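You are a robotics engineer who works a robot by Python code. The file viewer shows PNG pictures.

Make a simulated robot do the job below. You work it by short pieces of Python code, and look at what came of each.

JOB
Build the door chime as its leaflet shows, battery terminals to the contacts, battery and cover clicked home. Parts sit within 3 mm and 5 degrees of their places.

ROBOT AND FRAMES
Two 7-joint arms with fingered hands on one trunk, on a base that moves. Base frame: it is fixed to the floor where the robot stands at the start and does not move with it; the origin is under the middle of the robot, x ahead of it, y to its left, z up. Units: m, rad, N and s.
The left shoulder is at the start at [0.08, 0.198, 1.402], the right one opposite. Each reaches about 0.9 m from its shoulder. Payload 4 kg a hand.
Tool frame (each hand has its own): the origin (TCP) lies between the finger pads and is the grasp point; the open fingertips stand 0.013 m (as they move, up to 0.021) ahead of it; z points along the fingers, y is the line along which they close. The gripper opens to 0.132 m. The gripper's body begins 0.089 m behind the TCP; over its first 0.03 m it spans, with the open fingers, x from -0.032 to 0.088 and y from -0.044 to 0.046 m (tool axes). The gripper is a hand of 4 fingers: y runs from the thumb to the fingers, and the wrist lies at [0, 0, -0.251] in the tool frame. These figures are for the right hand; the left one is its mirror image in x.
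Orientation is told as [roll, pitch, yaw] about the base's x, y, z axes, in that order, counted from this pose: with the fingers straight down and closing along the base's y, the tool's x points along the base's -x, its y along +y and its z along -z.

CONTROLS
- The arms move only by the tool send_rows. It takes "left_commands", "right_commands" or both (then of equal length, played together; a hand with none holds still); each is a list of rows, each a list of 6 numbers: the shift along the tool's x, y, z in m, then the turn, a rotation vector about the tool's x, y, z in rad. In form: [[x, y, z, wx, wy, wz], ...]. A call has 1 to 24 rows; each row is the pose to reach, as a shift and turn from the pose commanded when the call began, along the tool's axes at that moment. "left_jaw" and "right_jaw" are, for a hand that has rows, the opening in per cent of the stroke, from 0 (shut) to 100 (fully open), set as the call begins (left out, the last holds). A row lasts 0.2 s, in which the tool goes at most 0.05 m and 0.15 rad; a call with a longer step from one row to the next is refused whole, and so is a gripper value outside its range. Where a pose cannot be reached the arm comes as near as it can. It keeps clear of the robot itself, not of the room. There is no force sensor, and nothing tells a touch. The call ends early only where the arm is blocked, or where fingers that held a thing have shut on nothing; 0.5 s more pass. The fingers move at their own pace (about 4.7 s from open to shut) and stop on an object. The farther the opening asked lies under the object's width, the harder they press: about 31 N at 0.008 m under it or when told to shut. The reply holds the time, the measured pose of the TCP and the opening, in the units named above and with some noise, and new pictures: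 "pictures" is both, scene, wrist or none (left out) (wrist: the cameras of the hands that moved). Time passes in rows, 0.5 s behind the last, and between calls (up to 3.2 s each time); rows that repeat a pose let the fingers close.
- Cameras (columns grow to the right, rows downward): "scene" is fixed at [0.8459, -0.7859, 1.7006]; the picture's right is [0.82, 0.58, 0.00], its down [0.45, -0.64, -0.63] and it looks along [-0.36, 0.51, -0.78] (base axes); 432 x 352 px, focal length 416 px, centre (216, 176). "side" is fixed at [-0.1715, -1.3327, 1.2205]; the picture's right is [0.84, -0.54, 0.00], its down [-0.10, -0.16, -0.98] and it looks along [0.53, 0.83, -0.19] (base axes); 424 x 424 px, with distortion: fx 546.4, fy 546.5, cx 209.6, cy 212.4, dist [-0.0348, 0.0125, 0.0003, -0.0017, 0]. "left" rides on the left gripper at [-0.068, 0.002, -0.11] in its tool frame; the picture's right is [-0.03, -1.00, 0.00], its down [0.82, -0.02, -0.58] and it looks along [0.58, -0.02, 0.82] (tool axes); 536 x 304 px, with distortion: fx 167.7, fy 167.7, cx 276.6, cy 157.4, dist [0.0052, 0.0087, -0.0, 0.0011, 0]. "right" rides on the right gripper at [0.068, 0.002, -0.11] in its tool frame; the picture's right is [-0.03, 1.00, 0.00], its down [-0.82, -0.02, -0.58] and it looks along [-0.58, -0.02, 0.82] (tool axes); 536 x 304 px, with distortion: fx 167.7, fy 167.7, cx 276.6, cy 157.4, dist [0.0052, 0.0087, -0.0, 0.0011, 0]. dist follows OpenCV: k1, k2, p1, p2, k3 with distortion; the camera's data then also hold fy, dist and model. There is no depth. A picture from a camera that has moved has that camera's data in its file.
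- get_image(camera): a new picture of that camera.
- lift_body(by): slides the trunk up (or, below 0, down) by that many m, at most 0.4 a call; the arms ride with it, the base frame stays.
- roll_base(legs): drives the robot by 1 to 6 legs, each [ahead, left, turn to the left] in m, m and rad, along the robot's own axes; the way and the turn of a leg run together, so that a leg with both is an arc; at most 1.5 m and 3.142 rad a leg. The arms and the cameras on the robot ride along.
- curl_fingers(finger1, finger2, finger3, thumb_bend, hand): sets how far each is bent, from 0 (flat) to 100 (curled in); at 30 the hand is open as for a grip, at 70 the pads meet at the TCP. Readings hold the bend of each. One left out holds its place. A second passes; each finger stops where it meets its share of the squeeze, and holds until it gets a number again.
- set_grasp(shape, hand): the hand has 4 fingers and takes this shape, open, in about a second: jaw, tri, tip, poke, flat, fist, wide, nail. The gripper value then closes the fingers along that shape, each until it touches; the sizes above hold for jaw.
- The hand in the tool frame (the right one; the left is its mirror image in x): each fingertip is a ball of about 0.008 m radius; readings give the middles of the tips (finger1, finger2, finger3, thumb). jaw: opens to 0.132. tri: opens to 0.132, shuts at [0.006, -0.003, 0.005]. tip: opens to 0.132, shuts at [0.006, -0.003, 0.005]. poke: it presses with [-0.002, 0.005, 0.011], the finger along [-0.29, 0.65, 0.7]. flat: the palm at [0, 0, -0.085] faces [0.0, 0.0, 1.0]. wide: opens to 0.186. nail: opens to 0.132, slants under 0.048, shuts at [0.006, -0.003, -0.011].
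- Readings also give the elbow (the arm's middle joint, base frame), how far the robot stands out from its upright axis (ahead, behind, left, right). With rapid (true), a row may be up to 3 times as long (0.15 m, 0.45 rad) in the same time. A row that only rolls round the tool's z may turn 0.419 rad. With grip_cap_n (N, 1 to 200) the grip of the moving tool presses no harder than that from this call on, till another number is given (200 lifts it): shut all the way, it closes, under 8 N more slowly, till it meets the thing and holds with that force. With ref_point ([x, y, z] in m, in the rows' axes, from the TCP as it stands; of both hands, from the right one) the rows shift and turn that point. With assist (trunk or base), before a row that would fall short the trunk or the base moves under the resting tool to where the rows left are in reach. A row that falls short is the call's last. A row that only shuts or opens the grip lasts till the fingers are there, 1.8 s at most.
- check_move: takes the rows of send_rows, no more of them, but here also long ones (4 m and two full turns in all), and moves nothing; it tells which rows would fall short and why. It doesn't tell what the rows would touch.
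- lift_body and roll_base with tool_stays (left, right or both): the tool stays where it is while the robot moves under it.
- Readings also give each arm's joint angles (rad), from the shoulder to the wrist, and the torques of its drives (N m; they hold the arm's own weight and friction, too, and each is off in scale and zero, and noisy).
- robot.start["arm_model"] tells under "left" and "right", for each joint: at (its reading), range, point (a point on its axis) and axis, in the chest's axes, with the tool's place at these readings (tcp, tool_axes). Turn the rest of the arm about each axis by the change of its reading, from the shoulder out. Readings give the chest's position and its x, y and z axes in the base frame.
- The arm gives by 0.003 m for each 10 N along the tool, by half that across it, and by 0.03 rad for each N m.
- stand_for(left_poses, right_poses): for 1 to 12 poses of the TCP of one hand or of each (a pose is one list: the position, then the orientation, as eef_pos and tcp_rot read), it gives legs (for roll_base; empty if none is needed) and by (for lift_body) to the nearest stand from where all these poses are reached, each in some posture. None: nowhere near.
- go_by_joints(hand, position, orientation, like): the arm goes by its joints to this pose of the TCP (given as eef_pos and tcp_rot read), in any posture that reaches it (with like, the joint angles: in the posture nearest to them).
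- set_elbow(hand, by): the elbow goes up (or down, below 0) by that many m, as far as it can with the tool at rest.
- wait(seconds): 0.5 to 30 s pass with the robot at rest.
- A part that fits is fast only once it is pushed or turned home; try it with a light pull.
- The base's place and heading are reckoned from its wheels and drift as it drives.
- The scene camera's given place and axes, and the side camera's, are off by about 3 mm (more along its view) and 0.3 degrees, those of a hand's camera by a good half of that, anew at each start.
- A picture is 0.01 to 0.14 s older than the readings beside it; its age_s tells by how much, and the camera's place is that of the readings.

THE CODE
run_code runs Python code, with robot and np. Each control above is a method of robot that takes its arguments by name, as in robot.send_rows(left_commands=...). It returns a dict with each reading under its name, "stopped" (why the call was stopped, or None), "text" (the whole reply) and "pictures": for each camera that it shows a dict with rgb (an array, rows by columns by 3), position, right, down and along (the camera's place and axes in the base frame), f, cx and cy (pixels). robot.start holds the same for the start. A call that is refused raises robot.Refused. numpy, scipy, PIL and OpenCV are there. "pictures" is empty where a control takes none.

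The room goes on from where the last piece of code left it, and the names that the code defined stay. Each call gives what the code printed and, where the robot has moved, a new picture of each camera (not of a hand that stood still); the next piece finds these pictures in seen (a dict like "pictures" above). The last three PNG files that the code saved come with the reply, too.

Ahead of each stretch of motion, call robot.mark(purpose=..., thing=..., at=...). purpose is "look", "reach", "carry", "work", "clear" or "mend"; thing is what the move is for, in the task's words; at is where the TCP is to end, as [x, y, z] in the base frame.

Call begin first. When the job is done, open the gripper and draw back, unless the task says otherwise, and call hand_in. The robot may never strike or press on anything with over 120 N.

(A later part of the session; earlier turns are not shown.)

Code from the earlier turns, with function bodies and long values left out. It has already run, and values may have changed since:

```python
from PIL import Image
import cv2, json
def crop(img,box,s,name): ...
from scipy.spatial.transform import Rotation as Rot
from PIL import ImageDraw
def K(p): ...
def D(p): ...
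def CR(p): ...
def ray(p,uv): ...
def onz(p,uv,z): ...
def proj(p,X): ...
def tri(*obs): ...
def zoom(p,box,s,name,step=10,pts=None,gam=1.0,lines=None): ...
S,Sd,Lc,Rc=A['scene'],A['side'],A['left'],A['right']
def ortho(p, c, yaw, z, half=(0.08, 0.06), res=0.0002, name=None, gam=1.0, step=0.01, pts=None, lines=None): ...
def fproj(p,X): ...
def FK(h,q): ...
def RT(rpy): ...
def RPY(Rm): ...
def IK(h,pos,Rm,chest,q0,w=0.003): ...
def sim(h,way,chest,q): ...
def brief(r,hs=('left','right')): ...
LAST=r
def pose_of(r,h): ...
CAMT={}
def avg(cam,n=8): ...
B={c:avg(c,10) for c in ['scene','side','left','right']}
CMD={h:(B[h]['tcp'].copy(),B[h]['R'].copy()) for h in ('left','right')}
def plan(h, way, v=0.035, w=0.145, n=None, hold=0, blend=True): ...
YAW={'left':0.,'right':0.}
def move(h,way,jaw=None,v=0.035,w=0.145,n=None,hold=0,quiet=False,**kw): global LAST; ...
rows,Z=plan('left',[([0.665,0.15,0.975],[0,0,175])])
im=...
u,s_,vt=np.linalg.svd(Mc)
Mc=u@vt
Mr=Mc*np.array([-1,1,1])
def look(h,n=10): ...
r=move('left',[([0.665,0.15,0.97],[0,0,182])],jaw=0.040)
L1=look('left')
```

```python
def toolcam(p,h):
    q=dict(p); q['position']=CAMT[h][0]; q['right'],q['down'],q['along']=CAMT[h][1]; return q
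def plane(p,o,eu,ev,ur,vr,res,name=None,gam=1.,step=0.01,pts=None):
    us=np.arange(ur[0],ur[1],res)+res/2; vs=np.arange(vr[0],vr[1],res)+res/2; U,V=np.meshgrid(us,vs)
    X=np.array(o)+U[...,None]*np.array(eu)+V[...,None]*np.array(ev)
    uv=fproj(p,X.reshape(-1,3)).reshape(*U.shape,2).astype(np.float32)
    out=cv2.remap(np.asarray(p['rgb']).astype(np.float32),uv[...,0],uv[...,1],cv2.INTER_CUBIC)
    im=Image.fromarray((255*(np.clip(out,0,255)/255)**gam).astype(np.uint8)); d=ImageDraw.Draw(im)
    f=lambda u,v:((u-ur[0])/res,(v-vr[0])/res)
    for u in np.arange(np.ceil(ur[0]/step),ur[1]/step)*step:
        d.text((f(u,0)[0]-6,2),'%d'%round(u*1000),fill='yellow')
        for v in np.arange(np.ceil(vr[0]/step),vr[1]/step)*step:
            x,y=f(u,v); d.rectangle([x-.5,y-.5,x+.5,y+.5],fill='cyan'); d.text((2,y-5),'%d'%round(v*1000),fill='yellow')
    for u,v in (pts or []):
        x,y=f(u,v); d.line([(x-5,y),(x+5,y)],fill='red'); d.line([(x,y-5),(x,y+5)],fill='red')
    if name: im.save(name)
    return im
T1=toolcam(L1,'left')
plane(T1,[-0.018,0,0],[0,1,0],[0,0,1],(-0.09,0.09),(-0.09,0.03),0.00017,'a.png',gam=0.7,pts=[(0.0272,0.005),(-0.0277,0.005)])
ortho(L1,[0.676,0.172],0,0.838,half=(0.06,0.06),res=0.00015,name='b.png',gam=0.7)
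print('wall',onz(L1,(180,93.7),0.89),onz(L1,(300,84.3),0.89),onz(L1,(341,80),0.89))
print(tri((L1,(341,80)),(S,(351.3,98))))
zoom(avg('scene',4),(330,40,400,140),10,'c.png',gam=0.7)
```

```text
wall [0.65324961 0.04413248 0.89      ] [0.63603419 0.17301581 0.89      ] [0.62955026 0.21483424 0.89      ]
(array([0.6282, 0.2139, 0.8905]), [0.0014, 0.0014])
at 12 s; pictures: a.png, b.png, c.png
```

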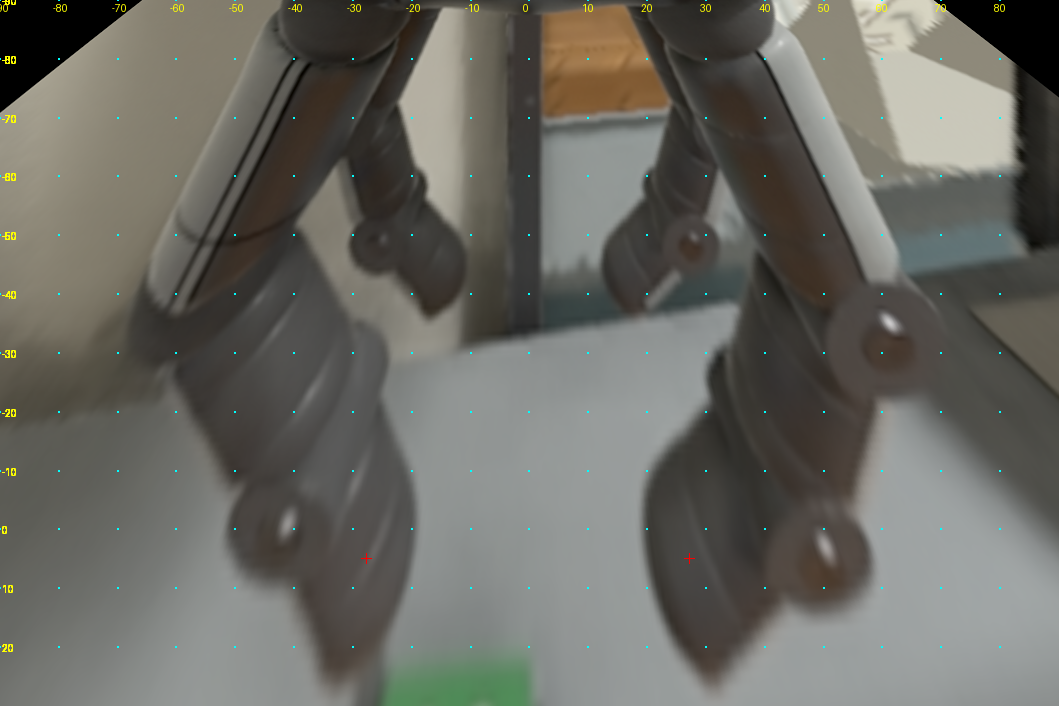

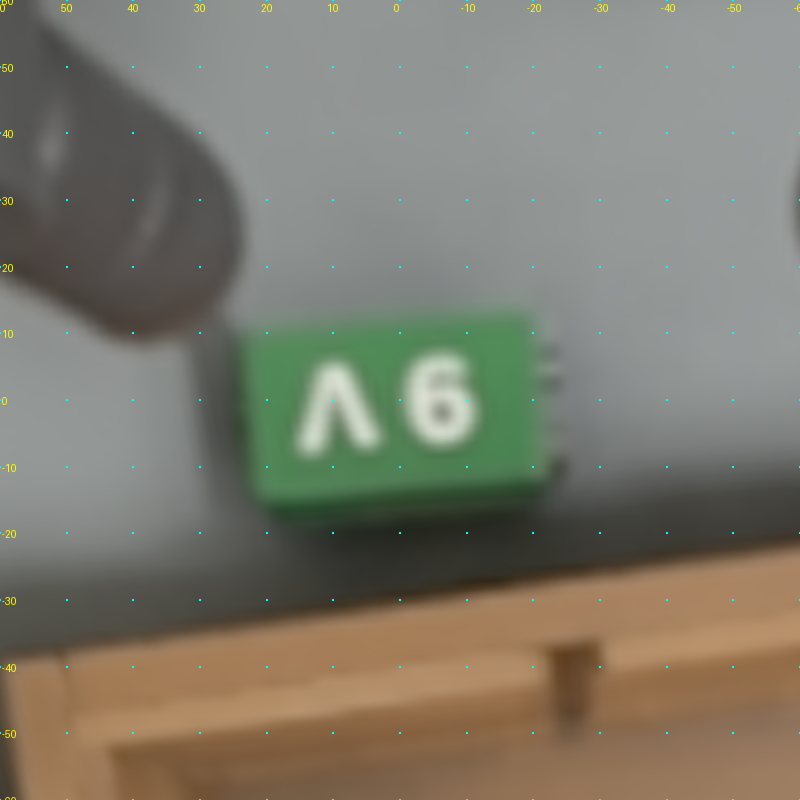

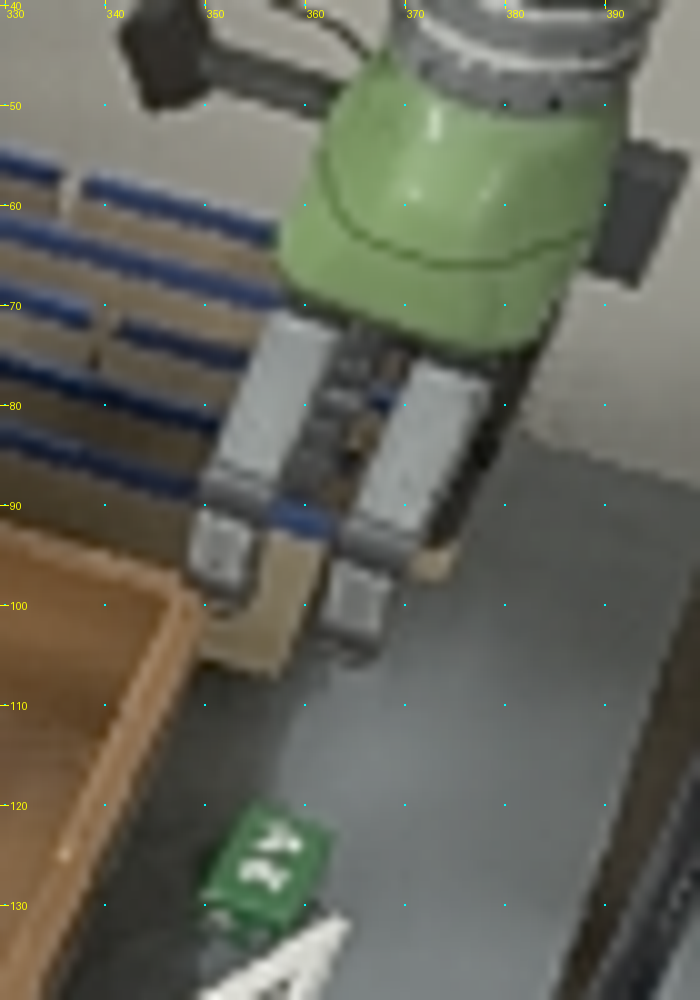

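```python
T0=toolcam(B['left'],'left')
plane(T0,[-0.018,0,0],[0,1,0],[0,0,1],(-0.1,0.1),(-0.09,0.03),0.00018,'a.png',gam=0.6,pts=[(0.074,0.005),(-0.074,0.005)])
print('back edge',onz(L1,(215,155.5),0.82),onz(L1,(318,147.5),0.82),onz(S,(402,90),0.82),onz(S,(379,160),0.82))
zoom(L1,(0,0,536,304),2.8,'b.png',step=20,gam=0.7)
zoom(S,(300,60,432,352),4,'c.png',step=20,gam=0.6)
```

```text
back edge [0.78373177 0.04086674 0.82      ] [0.75485761 0.23040388 0.82      ] [0.72670012 0.43137614 0.82      ] [0.77885257 0.1001127  0.82      ]
at 12 s; pictures: a.png, b.png, c.png
```

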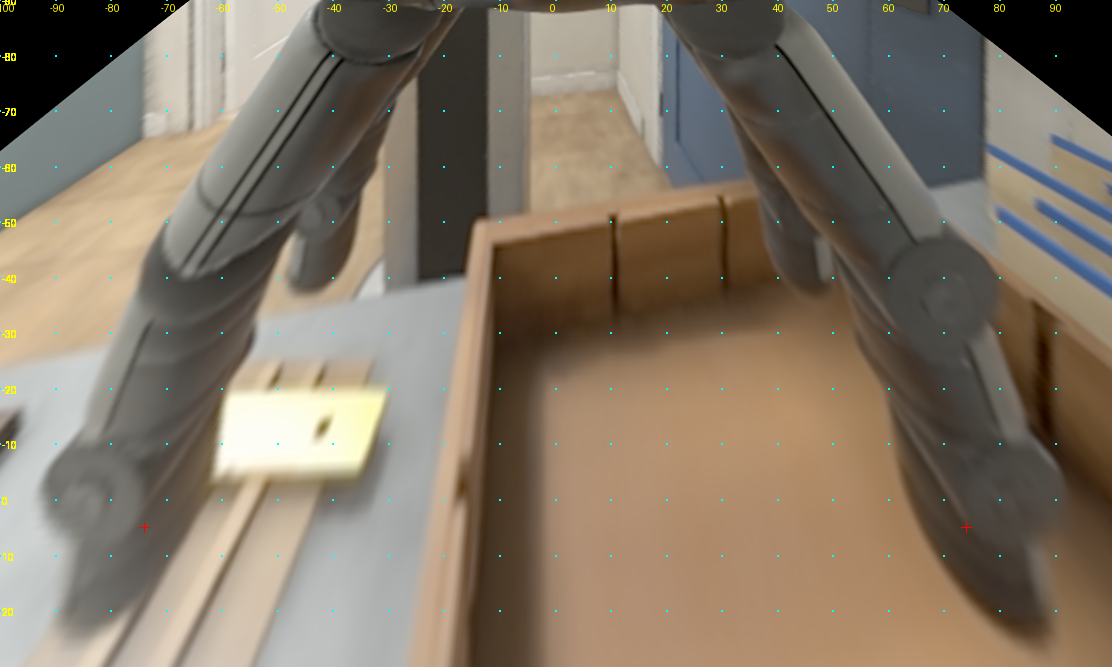

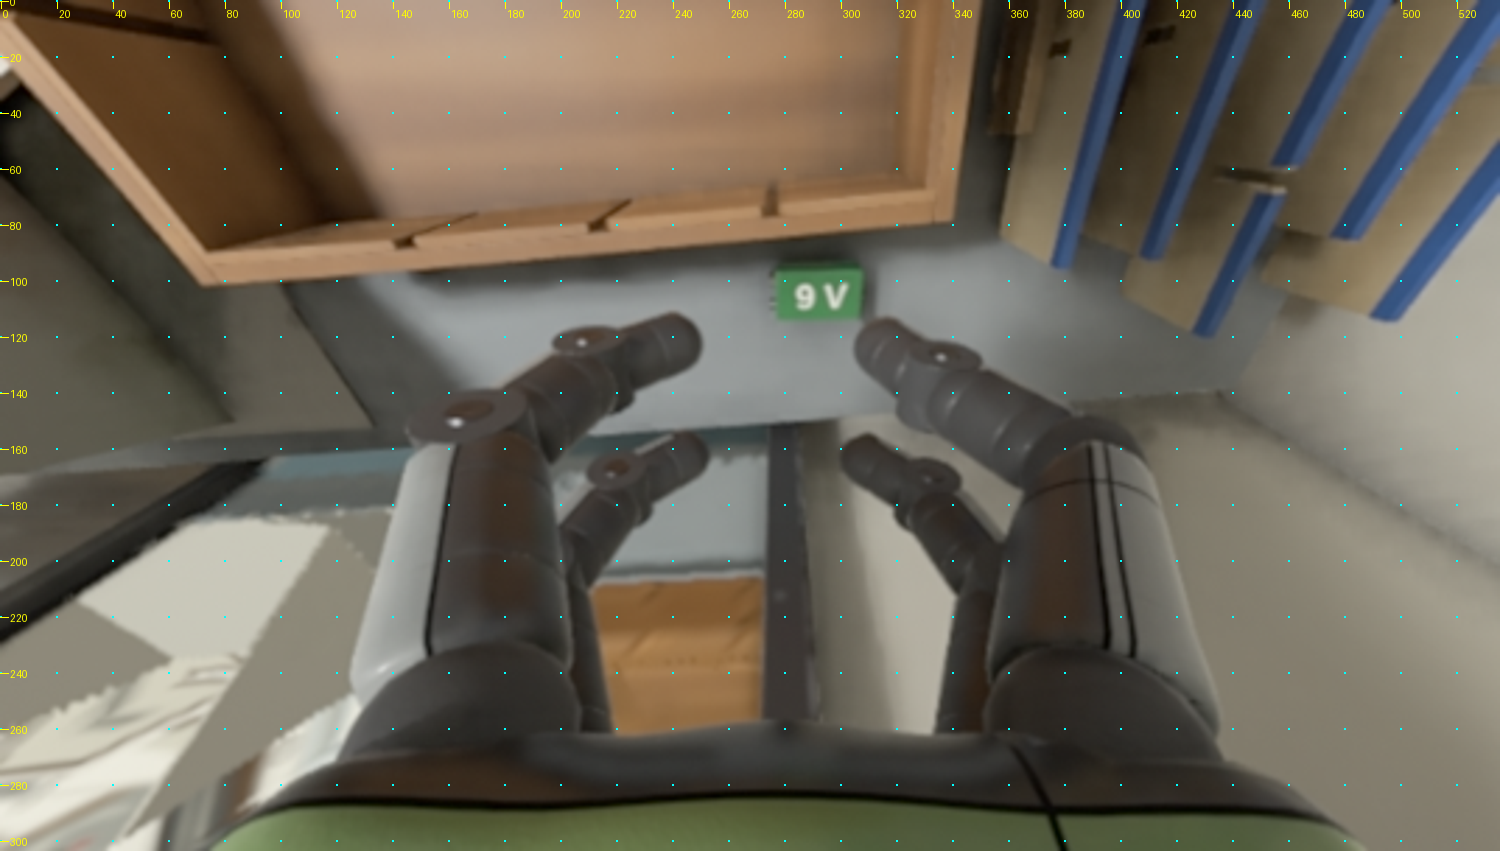

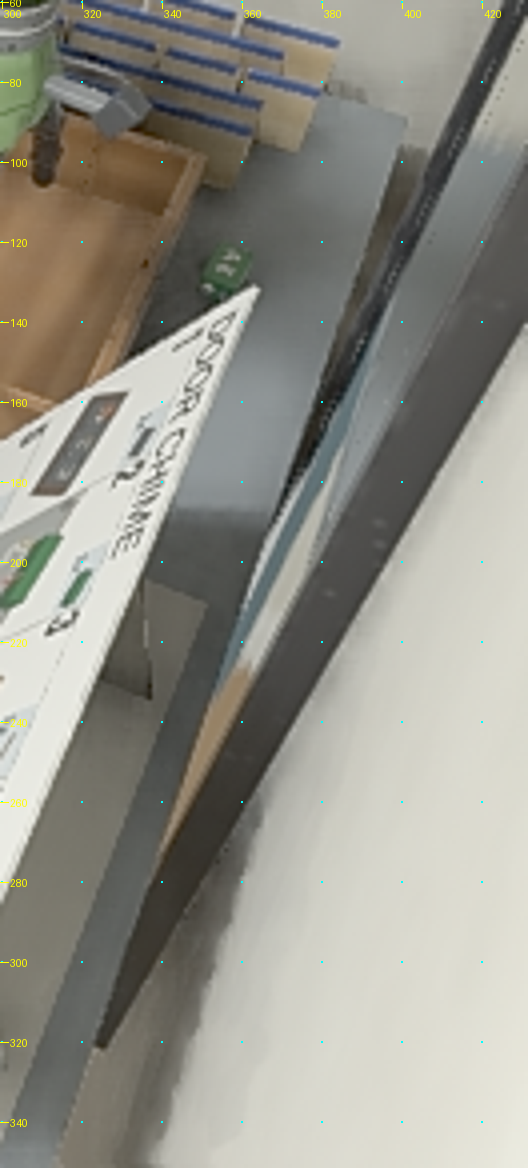

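```python
def vline(p,uv1,uv2):
    o,d1=ray(p,uv1);o,d2=ray(p,uv2); return o[:2],np.degrees(np.arctan2(d1[1],d1[0])),np.degrees(np.arctan2(d2[1],d2[0]))
def isect(a,b):
    A_=np.array([[np.cos(np.radians((x[1]+x[2])/2)),np.sin(np.radians((x[1]+x[2])/2))] for x in (a,b)]).T
    t=np.linalg.solve(A_*[1,-1],b[0]-a[0]); return a[0]+A_[:,0]*t[0]
a=vline(L1,(285,155),(292,248)); b=vline(S,(425.5,60),(378.5,160)); print(a,b,isect(a,b))
a=vline(L1,(274,155),(271.5,248)); b=vline(S,(431,62),(386,152)); print(a,b,isect(a,b))
e1=onz(L1,(262,152),0.82); e2=onz(L1,(262,162),0.82); print(e1,e2)
print('tray wall foot mirrored',onz(L1,(240,207),0.82))
a=vline(Sd,(204.5,20),(205,330)); print(a,isect(a,vline(L1,(285,155),(292,248))))
print('divider tips',tri((L1,(378,95)),(S,(362.5,92.5))),tri((L1,(429,119)),(S,(379.5,83))))
def gray(p): return np.asarray(p['rgb']).astype(np.float32)
def samp(p,X,img=None):
    from scipy.ndimage import map_coordinates
    uv=fproj(p,X.reshape(-1,3)); img=p['rgb'] if img is None else img
    if img.ndim==2: return map_coordinates(img,[uv[:,1],uv[:,0]],order=3,mode='nearest').reshape(X.shape[:-1])
    return np.stack([map_coordinates(img[...,k],[uv[:,1],uv[:,0]],order=3,mode='nearest') for k in range(3)],-1).reshape(*X.shape[:-1],3)
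def edge(p,P1,P2,nrm,rng=0.003,k=12,img=None):
    # offset of the strongest edge along nrm, as a line fit: (offset at P1, offset at P2, rms)
    t=np.linspace(0,1,k); s=np.linspace(-rng,rng,121)
    X=np.array(P1)[None,None]+t[:,None,None]*(np.array(P2)-P1)+s[None,:,None]*np.array(nrm)
    I=samp(p,X,img); g=np.gradient(I,axis=1); g=np.abs(g) if g.ndim==2 else np.linalg.norm(g,axis=-1)
    o=[]
    for row in g:
        i=row.argmax(); lo=hi=i
        while lo>0 and row[lo-1]>0.5*row[i]: lo-=1
        while hi<len(s)-1 and row[hi+1]>0.5*row[i]: hi+=1
        w=row[lo:hi+1]-0.5*row[i]; o.append((w*s[lo:hi+1]).sum()/w.sum())
    o=np.array(o); c=np.polyfit(t,o,1); return c[1],c[0]+c[1],np.std(o-np.polyval(c,t))
def rect(p,c,yaw,z,hx,hy,rng=0.003,img=None,fr=0.7):
    ex=np.array([np.cos(yaw),np.sin(yaw),0]);ey=np.array([-np.sin(yaw),np.cos(yaw),0]);c=np.r_[c[:2],z]
    E={}
    for nm,(a,ha,b,hb,sg) in {'x+':(ex,hx,ey,hy,1),'x-':(ex,hx,ey,hy,-1),'y+':(ey,hy,ex,hx,1),'y-':(ey,hy,ex,hx,-1)}.items():
        E[nm]=edge(p,c+sg*ha*a-fr*hb*b,c+sg*ha*a+fr*hb*b,a,rng,img=img)
    m={k:(v[0]+v[1])/2 for k,v in E.items()}
    cc=c+ex*(m['x+']+m['x-'])/2+ey*(m['y+']+m['y-'])/2
    ya=[np.degrees(yaw-(E[k][1]-E[k][0])/(2*fr*hy)) for k in('x+','x-')]
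    print('centre',cc.round(4),'yaw',np.round(ya,2),'size',round(2*hx+m['x+']-m['x-'],4),round(2*hy+m['y+']-m['y-'],4),'rms',[round(v[2]*1000,2) for v in E.values()])
    return cc,np.mean(ya)
for z in (0.835,0.838): rect(L1,[0.675,0.1725],np.radians(4),z,0.0125,0.0215,0.002)
print(tri((L1,(292,104.5)),(S,(356.3,125.7))))
```

```text
(array([0.598 , 0.1464]), np.float64(8.26797194388524), np.float64(8.413347280622665)) (array([ 0.8459, -0.7859]), np.float64(94.35040724401743), np.float64(94.40499307442751)) [0.77256913 0.17199341]
(array([0.598 , 0.1464]), np.float64(1.648097930335039), np.float64(1.5639653697804474)) (array([ 0.8459, -0.7859]), np.float64(93.57856024189793), np.float64(93.83584710075513)) [0.78515316 0.15164738]
[0.77063237 0.12901189 0.82      ] [0.79380257 0.12919165 0.82      ]
tray wall foot mirrored [0.93179537 0.07759592 0.82      ]
(array([-0.1715, -1.3327]), np.float64(57.85559855377475), np.float64(57.86413054322517)) [0.77399299 0.17220216]
divider tips (array([0.6432, 0.2615, 0.8856]), [0.0002, 0.0002]) (array([0.6678, 0.3339, 0.885 ]), [0.0, 0.0])
centre [0.6759 0.1732 0.835 ] yaw [4.18 5.13] size 0.0253 0.0438 rms [np.float64(0.04), np.float64(0.13), np.float64(0.06), np.float64(0.29)]
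centre [0.6751 0.173  0.838 ] yaw [4.05 5.14] size 0.0254 0.0433 rms [np.float64(0.06), np.float64(0.13), np.float64(0.08), np.float64(0.13)]
(array([0.6749, 0.173 , 0.8363]), [0.0003, 0.0003])
at 12 s; pictures: none, as the robot has not moved
```

```python
robot.mark(purpose='reach',thing='battery',at=[0.706,0.177,0.838])
r=move('left',[([0.688,0.168,0.952],[0,0,250]),([0.704,0.1765,0.925],[0,0,278])],jaw=0.027)
r=robot.curl_fingers(finger3=41,thumb_bend=41,hand='left'); brief(r,('left',))
L2=look('left')
zoom(L2,(0,0,536,304),2.8,'a.png',step=20,gam=0.7)
plane(toolcam(L2,'left'),[-0.018,0,0],[0,1,0],[0,0,1],(-0.1,0.1),(-0.09,0.03),0.00018,'b.png',gam=0.6)
```

```text
13 rows; cmd [0.704  0.1765 0.925 ]
t 14.9 stopped None base [0.1497, -0.2734, 0.007] chest [0.1518, -0.2732, 1.4052]
left [0.7047, 0.1757, 0.9247] [ 1.700e-01  6.000e-02 -8.216e+01] w 0.0267 bend [62.0, 62.0, 62.0, 62.0]
  q [0.485, 0.71, -0.154, 1.204, 2.37, 2.19, 2.023] tq [2.13, 16.44, 10.33, 5.05, -0.36, 0.41, 0.22]
  tips [[-0.0168, 0.0214, 0.0056], [0.019, 0.0214, 0.0052], [0.0173, -0.021, 0.0049], [-0.0178, -0.0202, 0.0053]]
t 16.6 stopped None base [0.1497, -0.2735, 0.007] chest [0.1517, -0.2732, 1.4052]
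left [0.704, 0.175, 0.9268] [-6.00e-02  1.10e-01 -8.21e+01] w 0.0618 bend [62.0, 62.0, 41.0, 44.0]
  q [0.485, 0.707, -0.15, 1.213, 2.36, 2.206, 2.011] tq [1.73, 15.7, 10.33, 5.62, -0.35, 0.35, 0.2]
  tips [[-0.0168, 0.0214, 0.0056], [0.019, 0.0214, 0.0052], [0.0189, -0.0555, 0.0051], [-0.0178, -0.0544, 0.005]]
cam-tcp [0.704  0.1763 0.9261] [ 5.000e-02  9.000e-02 -8.228e+01]
at 17 s; pictures: scene, left, side, a.png, b.png
```

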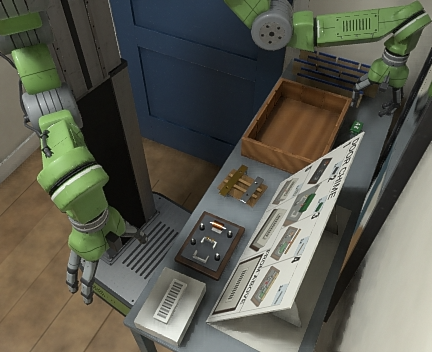

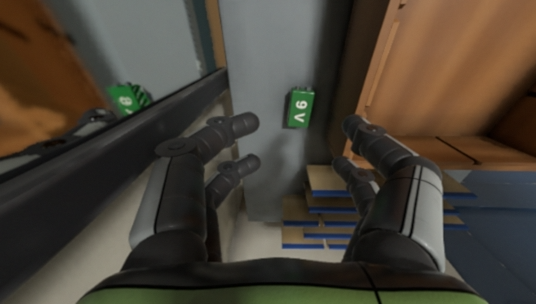

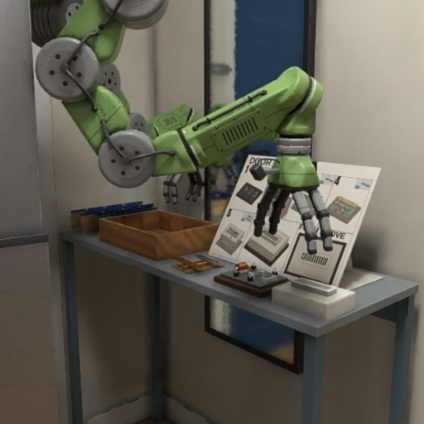

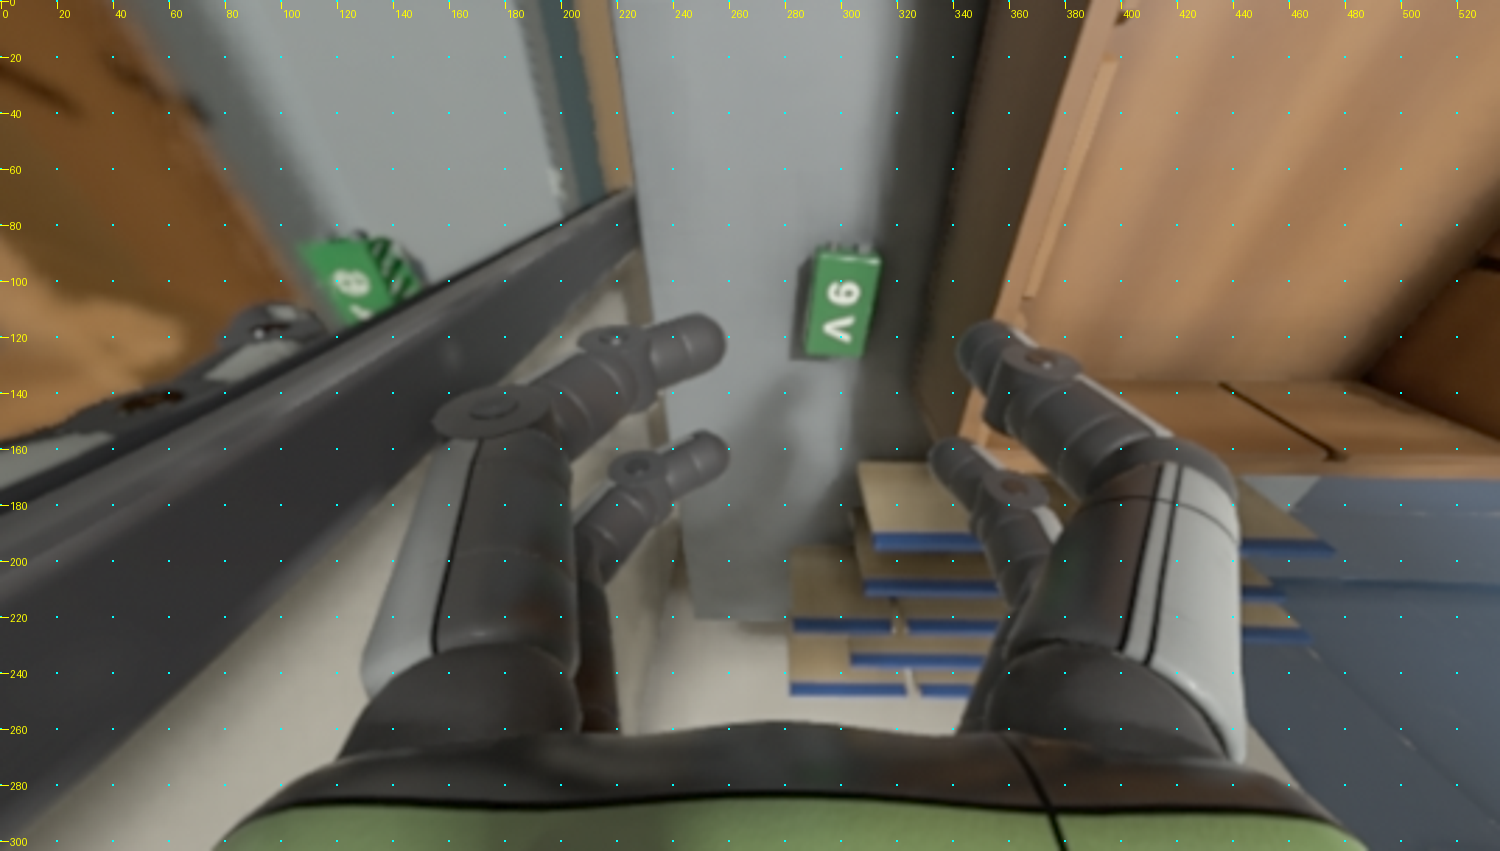

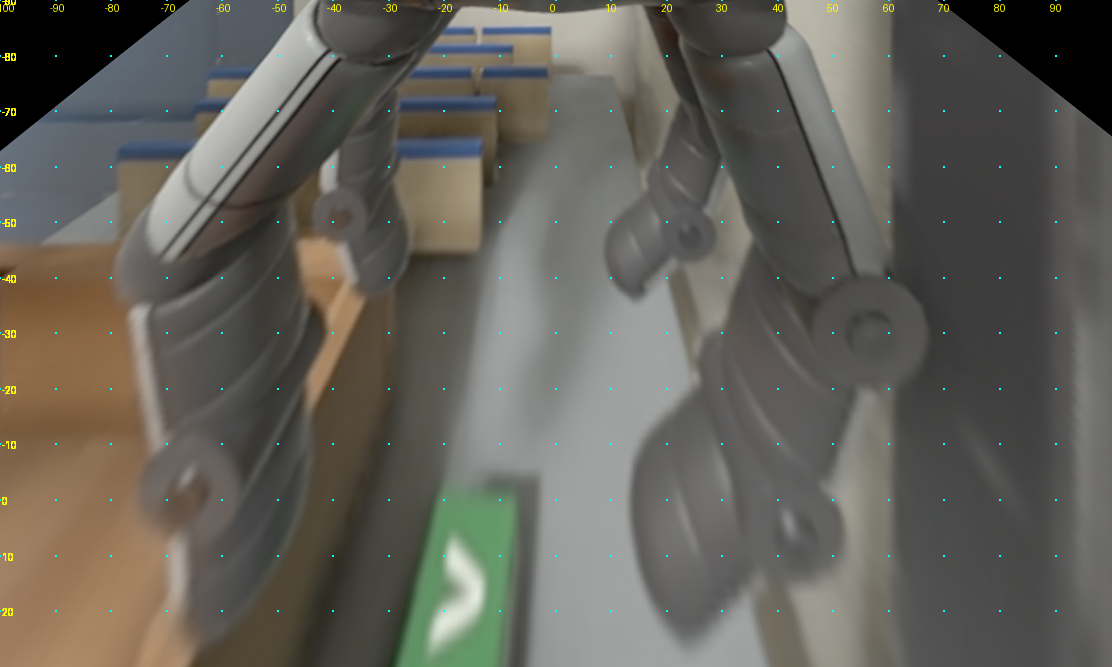

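```python
def intool(p,X): return ((np.array(X)-p['tcp'])@p['R']*1000).round(1)
for uv in [(393,0),(372,60),(355,110),(343,157)]: X=onz(L2,uv,0.89); print('wall top',X.round(4),intool(L2,X))
for uv in [(351,5),(340,70),(329,140)]: X=onz(L2,uv,0.82); print('wall foot',X.round(4),intool(L2,X))
a=vline(L2,(227,86),(42,280)); X=isect(a,vline(L1,(285,155),(292,248))); print(a,X,intool(L2,np.r_[X,0.9]))
a=vline(L2,(226,72),(0,205)); X=isect(a,vline(L1,(274,155),(271.5,248))); print(a,X,intool(L2,np.r_[X,0.9]))
for z in (0.833,0.836,0.839):
    c1,y1=rect(L1,[0.675,0.1725],np.radians(4.5),z,0.0127,0.0217,0.002)
    c2,y2=rect(L2,[0.675,0.1725],np.radians(4.5),z,0.0127,0.0217,0.0025); print(intool(L2,c2))
ortho(L2,[0.676,0.172],np.radians(4.5),0.836,half=(0.06,0.06),res=0.00015,name='b.png',gam=0.7)
print('table',tri((L2,(306,164.6)),(L1,(357.5,84))))
zoom(L2,(280,60,400,200),8,'a.png',gam=0.6)
```

```text
wall top [0.6456 0.0792 0.89  ] [-88.4 -70.9  35.9]
wall top [0.6423 0.1113 0.89  ] [-56.2 -69.9  36. ]
wall top [0.6383 0.1493 0.89  ] [-17.9 -68.8  36. ]
wall top [0.629  0.1995 0.89  ] [ 33.  -71.2  36.1]
wall foot [0.6494 0.0736 0.82  ] [-94.6 -68.  105.9]
wall foot [0.6386 0.1272 0.82  ] [-40.1 -71.5 106. ]
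wall foot [0.6198 0.2171 0.82  ] [ 51.6 -78.1 106.1]
(array([0.715, 0.109]), np.float64(47.25226910296369), np.float64(49.89225673029804)) [0.77029633 0.1716602 ] [-13.6  65.1  26.1]
(array([0.715, 0.109]), np.float64(37.75113072746444), np.float64(36.32776243656034)) [0.77098768 0.15125021] [-33.9  63.   26.1]
centre [0.676  0.1733 0.833 ] yaw [5.03 4.98] size 0.0249 0.0442 rms [np.float64(1.2), np.float64(0.08), np.float64(0.06), np.float64(0.26)]
centre [0.6751 0.1739 0.833 ] yaw [3.73 4.8 ] size 0.0262 0.0419 rms [np.float64(0.55), np.float64(0.08), np.float64(1.63), np.float64(0.16)]
[  1.4 -29.   93.1]
centre [0.6757 0.1731 0.836 ] yaw [4.33 5.12] size 0.0254 0.0437 rms [np.float64(0.05), np.float64(0.13), np.float64(0.08), np.float64(0.25)]
centre [0.6754 0.1743 0.836 ] yaw [4.98 4.61] size 0.0255 0.0433 rms [np.float64(0.19), np.float64(0.09), np.float64(0.1), np.float64(0.11)]
[  1.7 -28.6  90.1]
centre [0.6748 0.1728 0.839 ] yaw [3.94 5.13] size 0.0254 0.0432 rms [np.float64(0.07), np.float64(0.13), np.float64(0.08), np.float64(0.14)]
centre [0.6759 0.1737 0.839 ] yaw [5.14 4.64] size 0.025 0.0432 rms [np.float64(0.15), np.float64(0.09), np.float64(0.26), np.float64(0.09)]
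[  1.  -28.2  87.1]
table (array([0.6438, 0.2617, 0.8275]), [0.0002, 0.0002])
at 17 s; pictures: b.png, a.png
```

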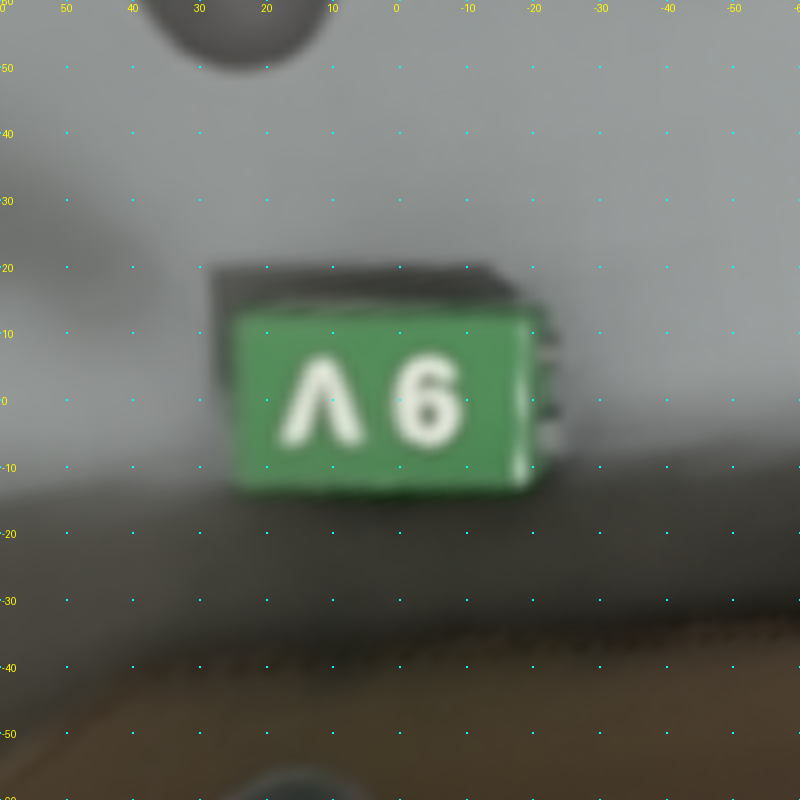

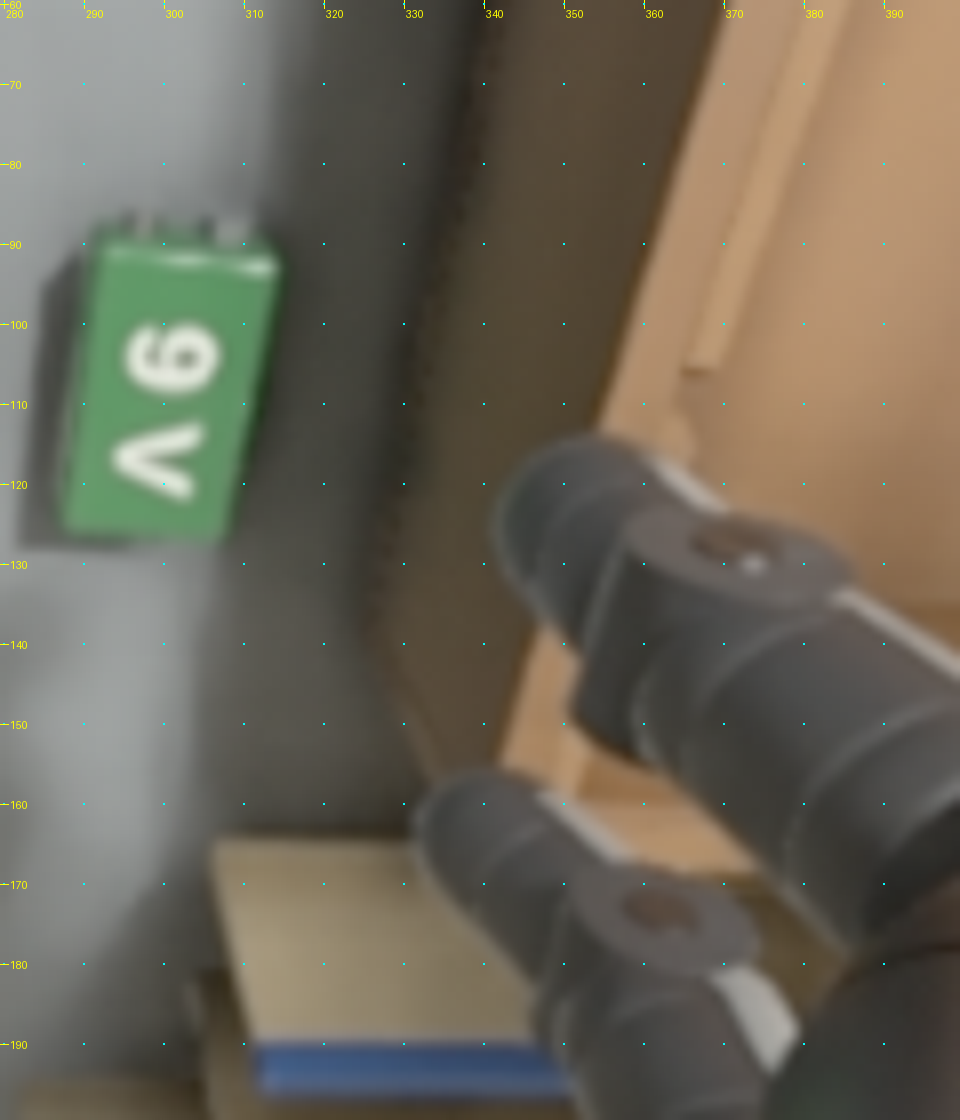

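```python
robot.mark(purpose='reach',thing='battery',at=[0.705,0.1775,0.837])
r=move('left',[([0.705,0.1775,0.837],[0,0,278])],v=0.014)
L3=look('left')
zoom(L3,(176,80,436,230),5,'a.png',gam=0.6)
for z in (0.834,0.837,0.840):
    c2,y2=rect(L3,[0.6755,0.1735],np.radians(4.7),z,0.0127,0.0217,0.0025); print(intool(L3,c2))
```

```text
8 rows; cmd [0.705  0.1775 0.837 ]
t 18.5 stopped None base [0.1497, -0.2735, 0.007] chest [0.1519, -0.2731, 1.4052]
left [0.7055, 0.1774, 0.8366] [ -0.17   0.17 -82.28] w 0.0618 bend [62.0, 62.0, 41.0, 44.0]
  q [0.487, 0.806, -0.246, 0.878, 2.611, 1.726, 2.26] tq [2.01, 15.76, 10.02, 5.5, -0.25, 0.32, 0.25]
  tips [[-0.0168, 0.0214, 0.0056], [0.019, 0.0214, 0.0052], [0.0189, -0.0555, 0.0051], [-0.0178, -0.0544, 0.005]]
cam-tcp [0.7048 0.1787 0.8366] [-1.000e-02  7.000e-02 -8.211e+01]
centre [0.6733 0.1753 0.834 ] yaw [4.75 4.54] size 0.0256 0.0436 rms [np.float64(0.06), np.float64(0.04), np.float64(0.17), np.float64(0.06)]
[  0.9 -31.8   2.6]
centre [0.6742 0.174  0.837 ] yaw [4.82 4.54] size 0.0252 0.0429 rms [np.float64(0.07), np.float64(0.09), np.float64(0.45), np.float64(0.52)]
[ -0.4 -31.   -0.4]
centre [0.6753 0.1725 0.84  ] yaw [4.96 4.71] size 0.0245 0.0422 rms [np.float64(0.08), np.float64(0.08), np.float64(1.09), np.float64(0.41)]
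[ -2.1 -30.1  -3.4]
at 19 s; pictures: scene, left, side, a.png
```

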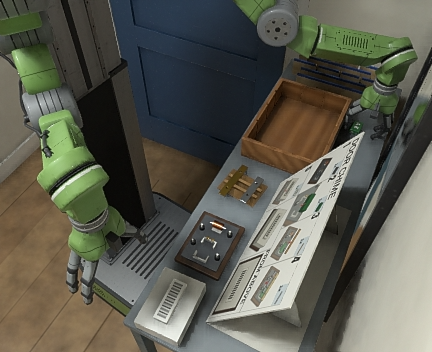

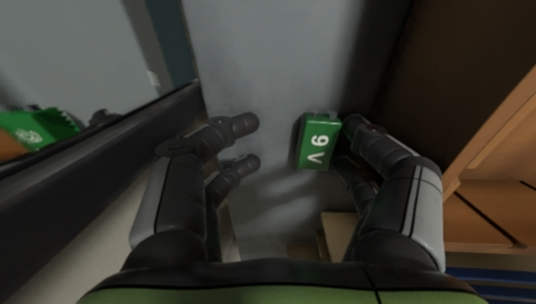

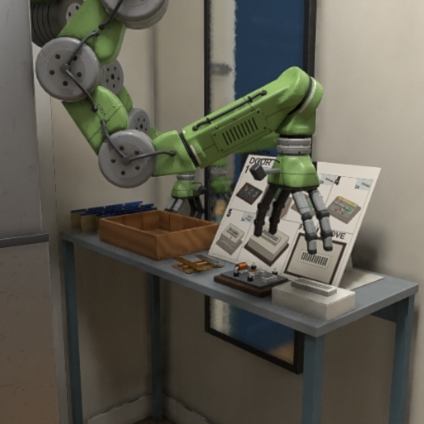

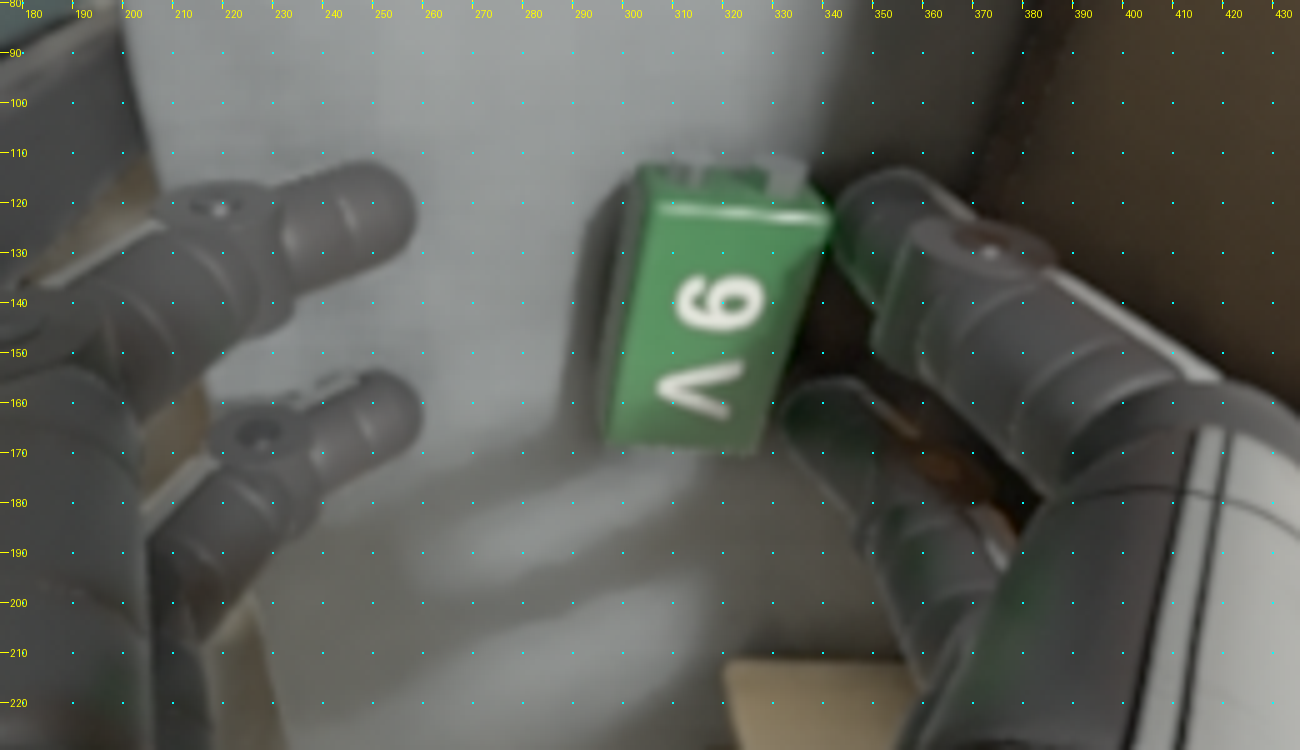

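```python
robot.mark(purpose='reach',thing='battery',at=[0.705,0.1775,0.837])
r=robot.curl_fingers(finger3=61,thumb_bend=61,hand='left'); brief(r,('left',))
L4=look('left')
zoom(L4,(176,80,436,230),5,'a.png',gam=0.6)
```

```text
t 19.5 stopped None base [0.1497, -0.2735, 0.007] chest [0.1518, -0.2732, 1.4052]
left [0.7054, 0.1772, 0.8368] [-6.000e-02  1.700e-01 -8.228e+01] w 0.0293 bend [62.0, 62.0, 60.0, 61.0]
  q [0.487, 0.803, -0.246, 0.881, 2.611, 1.728, 2.26] tq [1.97, 16.54, 10.01, 5.12, -0.26, 0.28, 0.26]
  tips [[-0.0168, 0.0214, 0.0056], [0.019, 0.0214, 0.0052], [0.0179, -0.0244, 0.0055], [-0.0182, -0.0231, 0.0053]]
cam-tcp [0.7047 0.1785 0.8368] [ 5.00e-02  6.00e-02 -8.21e+01]
at 20 s; pictures: scene, left, side, a.png
```

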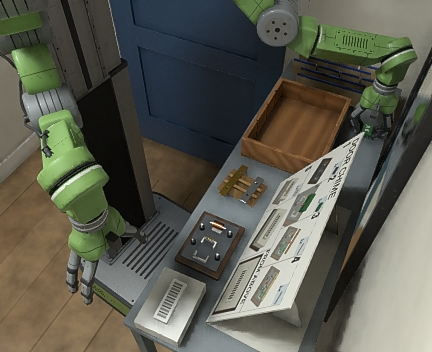

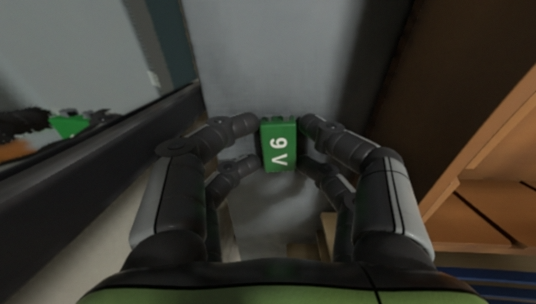

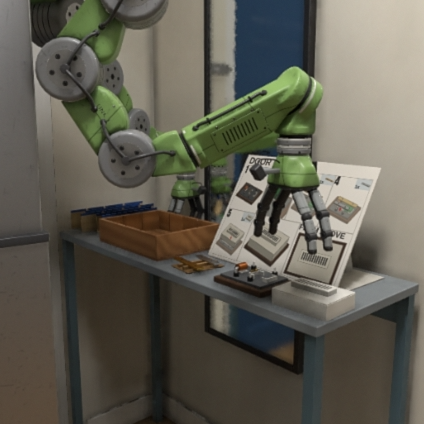

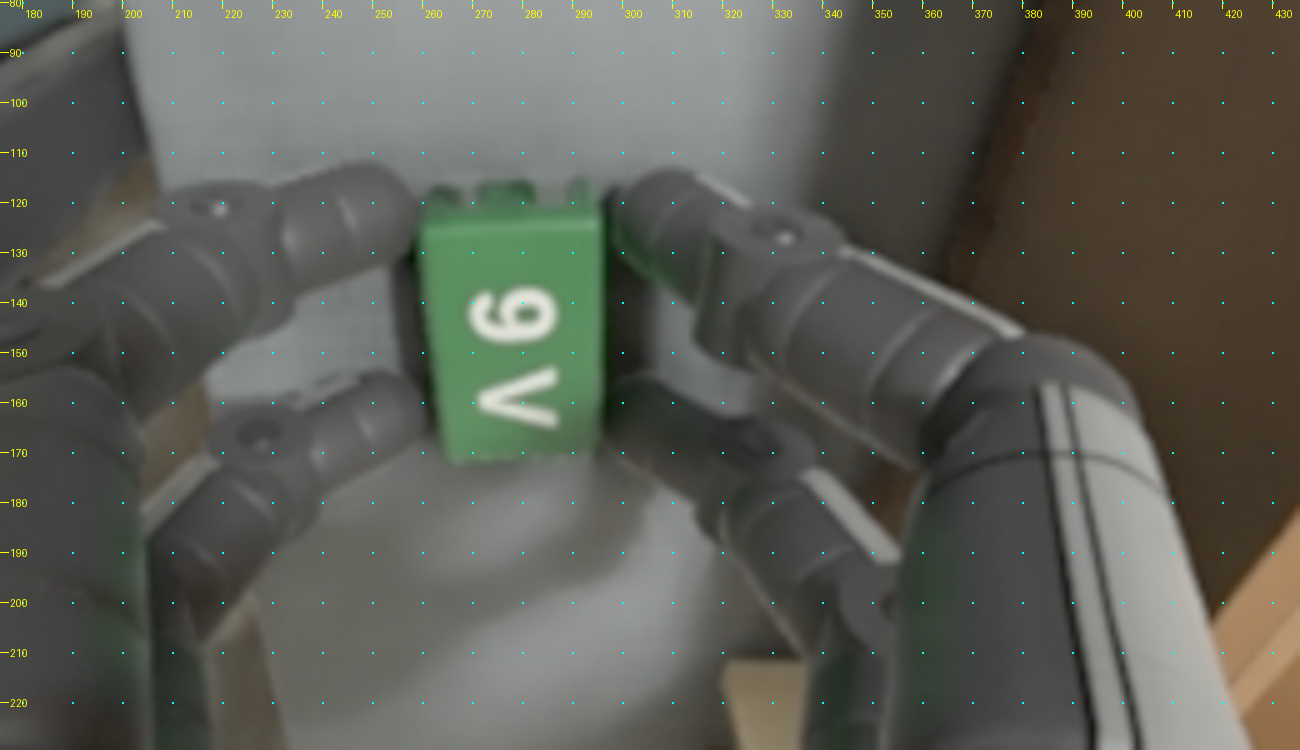

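```python
def grip(h,jaw,n=1,**kw):
    global LAST
    r=robot.send_rows(**{h+'_commands':[[0]*6]*n,h+'_jaw':jaw/0.132*100},**kw); LAST=r; brief(r,(h,)); return r
r=grip('left',0.0,grip_cap_n=20)
L5=look('left')
if 0.02<r['left_gripper_width']<0.028:
    robot.mark(purpose='carry',thing='battery',at=[0.554,-0.419,0.86])
    r=move('left',[([0.705,0.1775,0.885],[0,0,278]),([0.69,0.175,0.925],[0,0,278]),([0.64,0.10,0.955],[0,0,255]),([0.545,-0.12,0.95],[0,0,180])],v=0.03)
    L6=look('left')
    zoom(L6,(176,80,436,230),5,'b.png',gam=0.8)
zoom(L5,(176,80,436,230),5,'a.png',gam=0.6)
```

```text
t 20.6 stopped None base [0.1497, -0.2734, 0.007] chest [0.152, -0.2731, 1.4052]
left [0.7056, 0.1772, 0.8366] [-6.000e-02  1.700e-01 -8.228e+01] w 0.022 bend [64.0, 64.0, 64.0, 63.0]
  q [0.487, 0.805, -0.246, 0.881, 2.611, 1.728, 2.26] tq [2.27, 16.0, 10.07, 5.81, -0.3, 0.37, 0.22]
  tips [[-0.018, 0.0173, 0.0049], [0.0176, 0.0184, 0.0048], [0.0182, -0.0178, 0.0046], [-0.0185, -0.0179, 0.0054]]
cam-tcp [0.7048 0.1786 0.8366] [ 3.00e-02  5.00e-02 -8.21e+01]
STOPPED clock: 23.6
left_eef_pos: [0.5869, -0.0064, 0.9546]
left_tcp_rot: [-0.004, -0.002, -2.44]
left_gripper_width: 0.0
left_shape: jaw
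left_bend: [71.0, 70.0, 70.0, 70.0]
left_fingertips: [[-0.0172, 0.0055, 0.005], [0.0181, 0.0063, 0.0055], [0.0182, -0.0057, 0.0059], [-0.0176, -0.0058, 0.0052]]
left_joint angles: [0.185, -0.117, 0.496, 1.665, 1.894, 2.808, 0.836]
left_joint torques: [2.44, 7.73, 8.59, 5.13, -0.24, 0.22, 0.28]
left_elbow: [0.3037, -0.0616, 1.0975]
right_eef_pos: [0.4691, -0.6038, 0.9862]
right_tcp_rot: [0.0, 0.003, 0.005]
right_gripper_width: 0.132
right_shape: jaw
right_bend: [30.0, 30.0, 30.0, 30.0]
right_fingertips: [[0.0182, 0.0745, 0.0055], [-0.0181, 0.0739, 0.0054], [-0.0183, -0.074, 0.0056], [0.018, -0.0742, 0.0052]]
right_joint angles: [0.511, -0.686, 1.028, 1.698, 1.911, 2.791, -0.171]
right_joint torques: [0.22, 3.62, 9.25, 5.43, 0.01, -0.13, 0.06]
right_elbow: [0.2149, -0.462, 1.1318]
left joints allow a turn about the tool's z of: [4.363, -2.094]
trunk travel left (down, up): [-0.818, 0.022]
robot x, y, heading: [0.1497, -0.2734, 0.007]
stands out: [0.491, 0.275, 0.32, 0.413]
chest position: [0.1523, -0.273, 1.4086]
chest axes: [[1.0, 0.0023, -0.0016], [-0.0023, 1.0, -0.0002], [0.0016, 0.0002, 1.0]]
stopped in row 12 (left hand): the held thing left the tool; the commanded pose is now the measured one
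17 rows; cmd [ 0.545 -0.12   0.95 ]
t 23.6 stopped stopped in row 12 (left hand): the held thing left the tool; the commanded pose is now the measured one base [0.1497, -0.2734, 0.007] chest [0.1523, -0.273, 1.4086]
left [0.5869, -0.0064, 0.9546] [-2.300e-01 -1.100e-01 -1.398e+02] w 0.0 bend [71.0, 70.0, 70.0, 70.0]
  q [0.185, -0.117, 0.496, 1.665, 1.894, 2.808, 0.836] tq [2.44, 7.73, 8.59, 5.13, -0.24, 0.22, 0.28]
  tips [[-0.0172, 0.0055, 0.005], [0.0181, 0.0063, 0.0055], [0.0182, -0.0057, 0.0059], [-0.0176, -0.0058, 0.0052]]
cam-tcp [ 0.5874 -0.0063  0.9536] [-1.3000e-01 -7.0000e-02 -1.3978e+02]
at 24 s; pictures: scene, left, side, b.png, a.png
```

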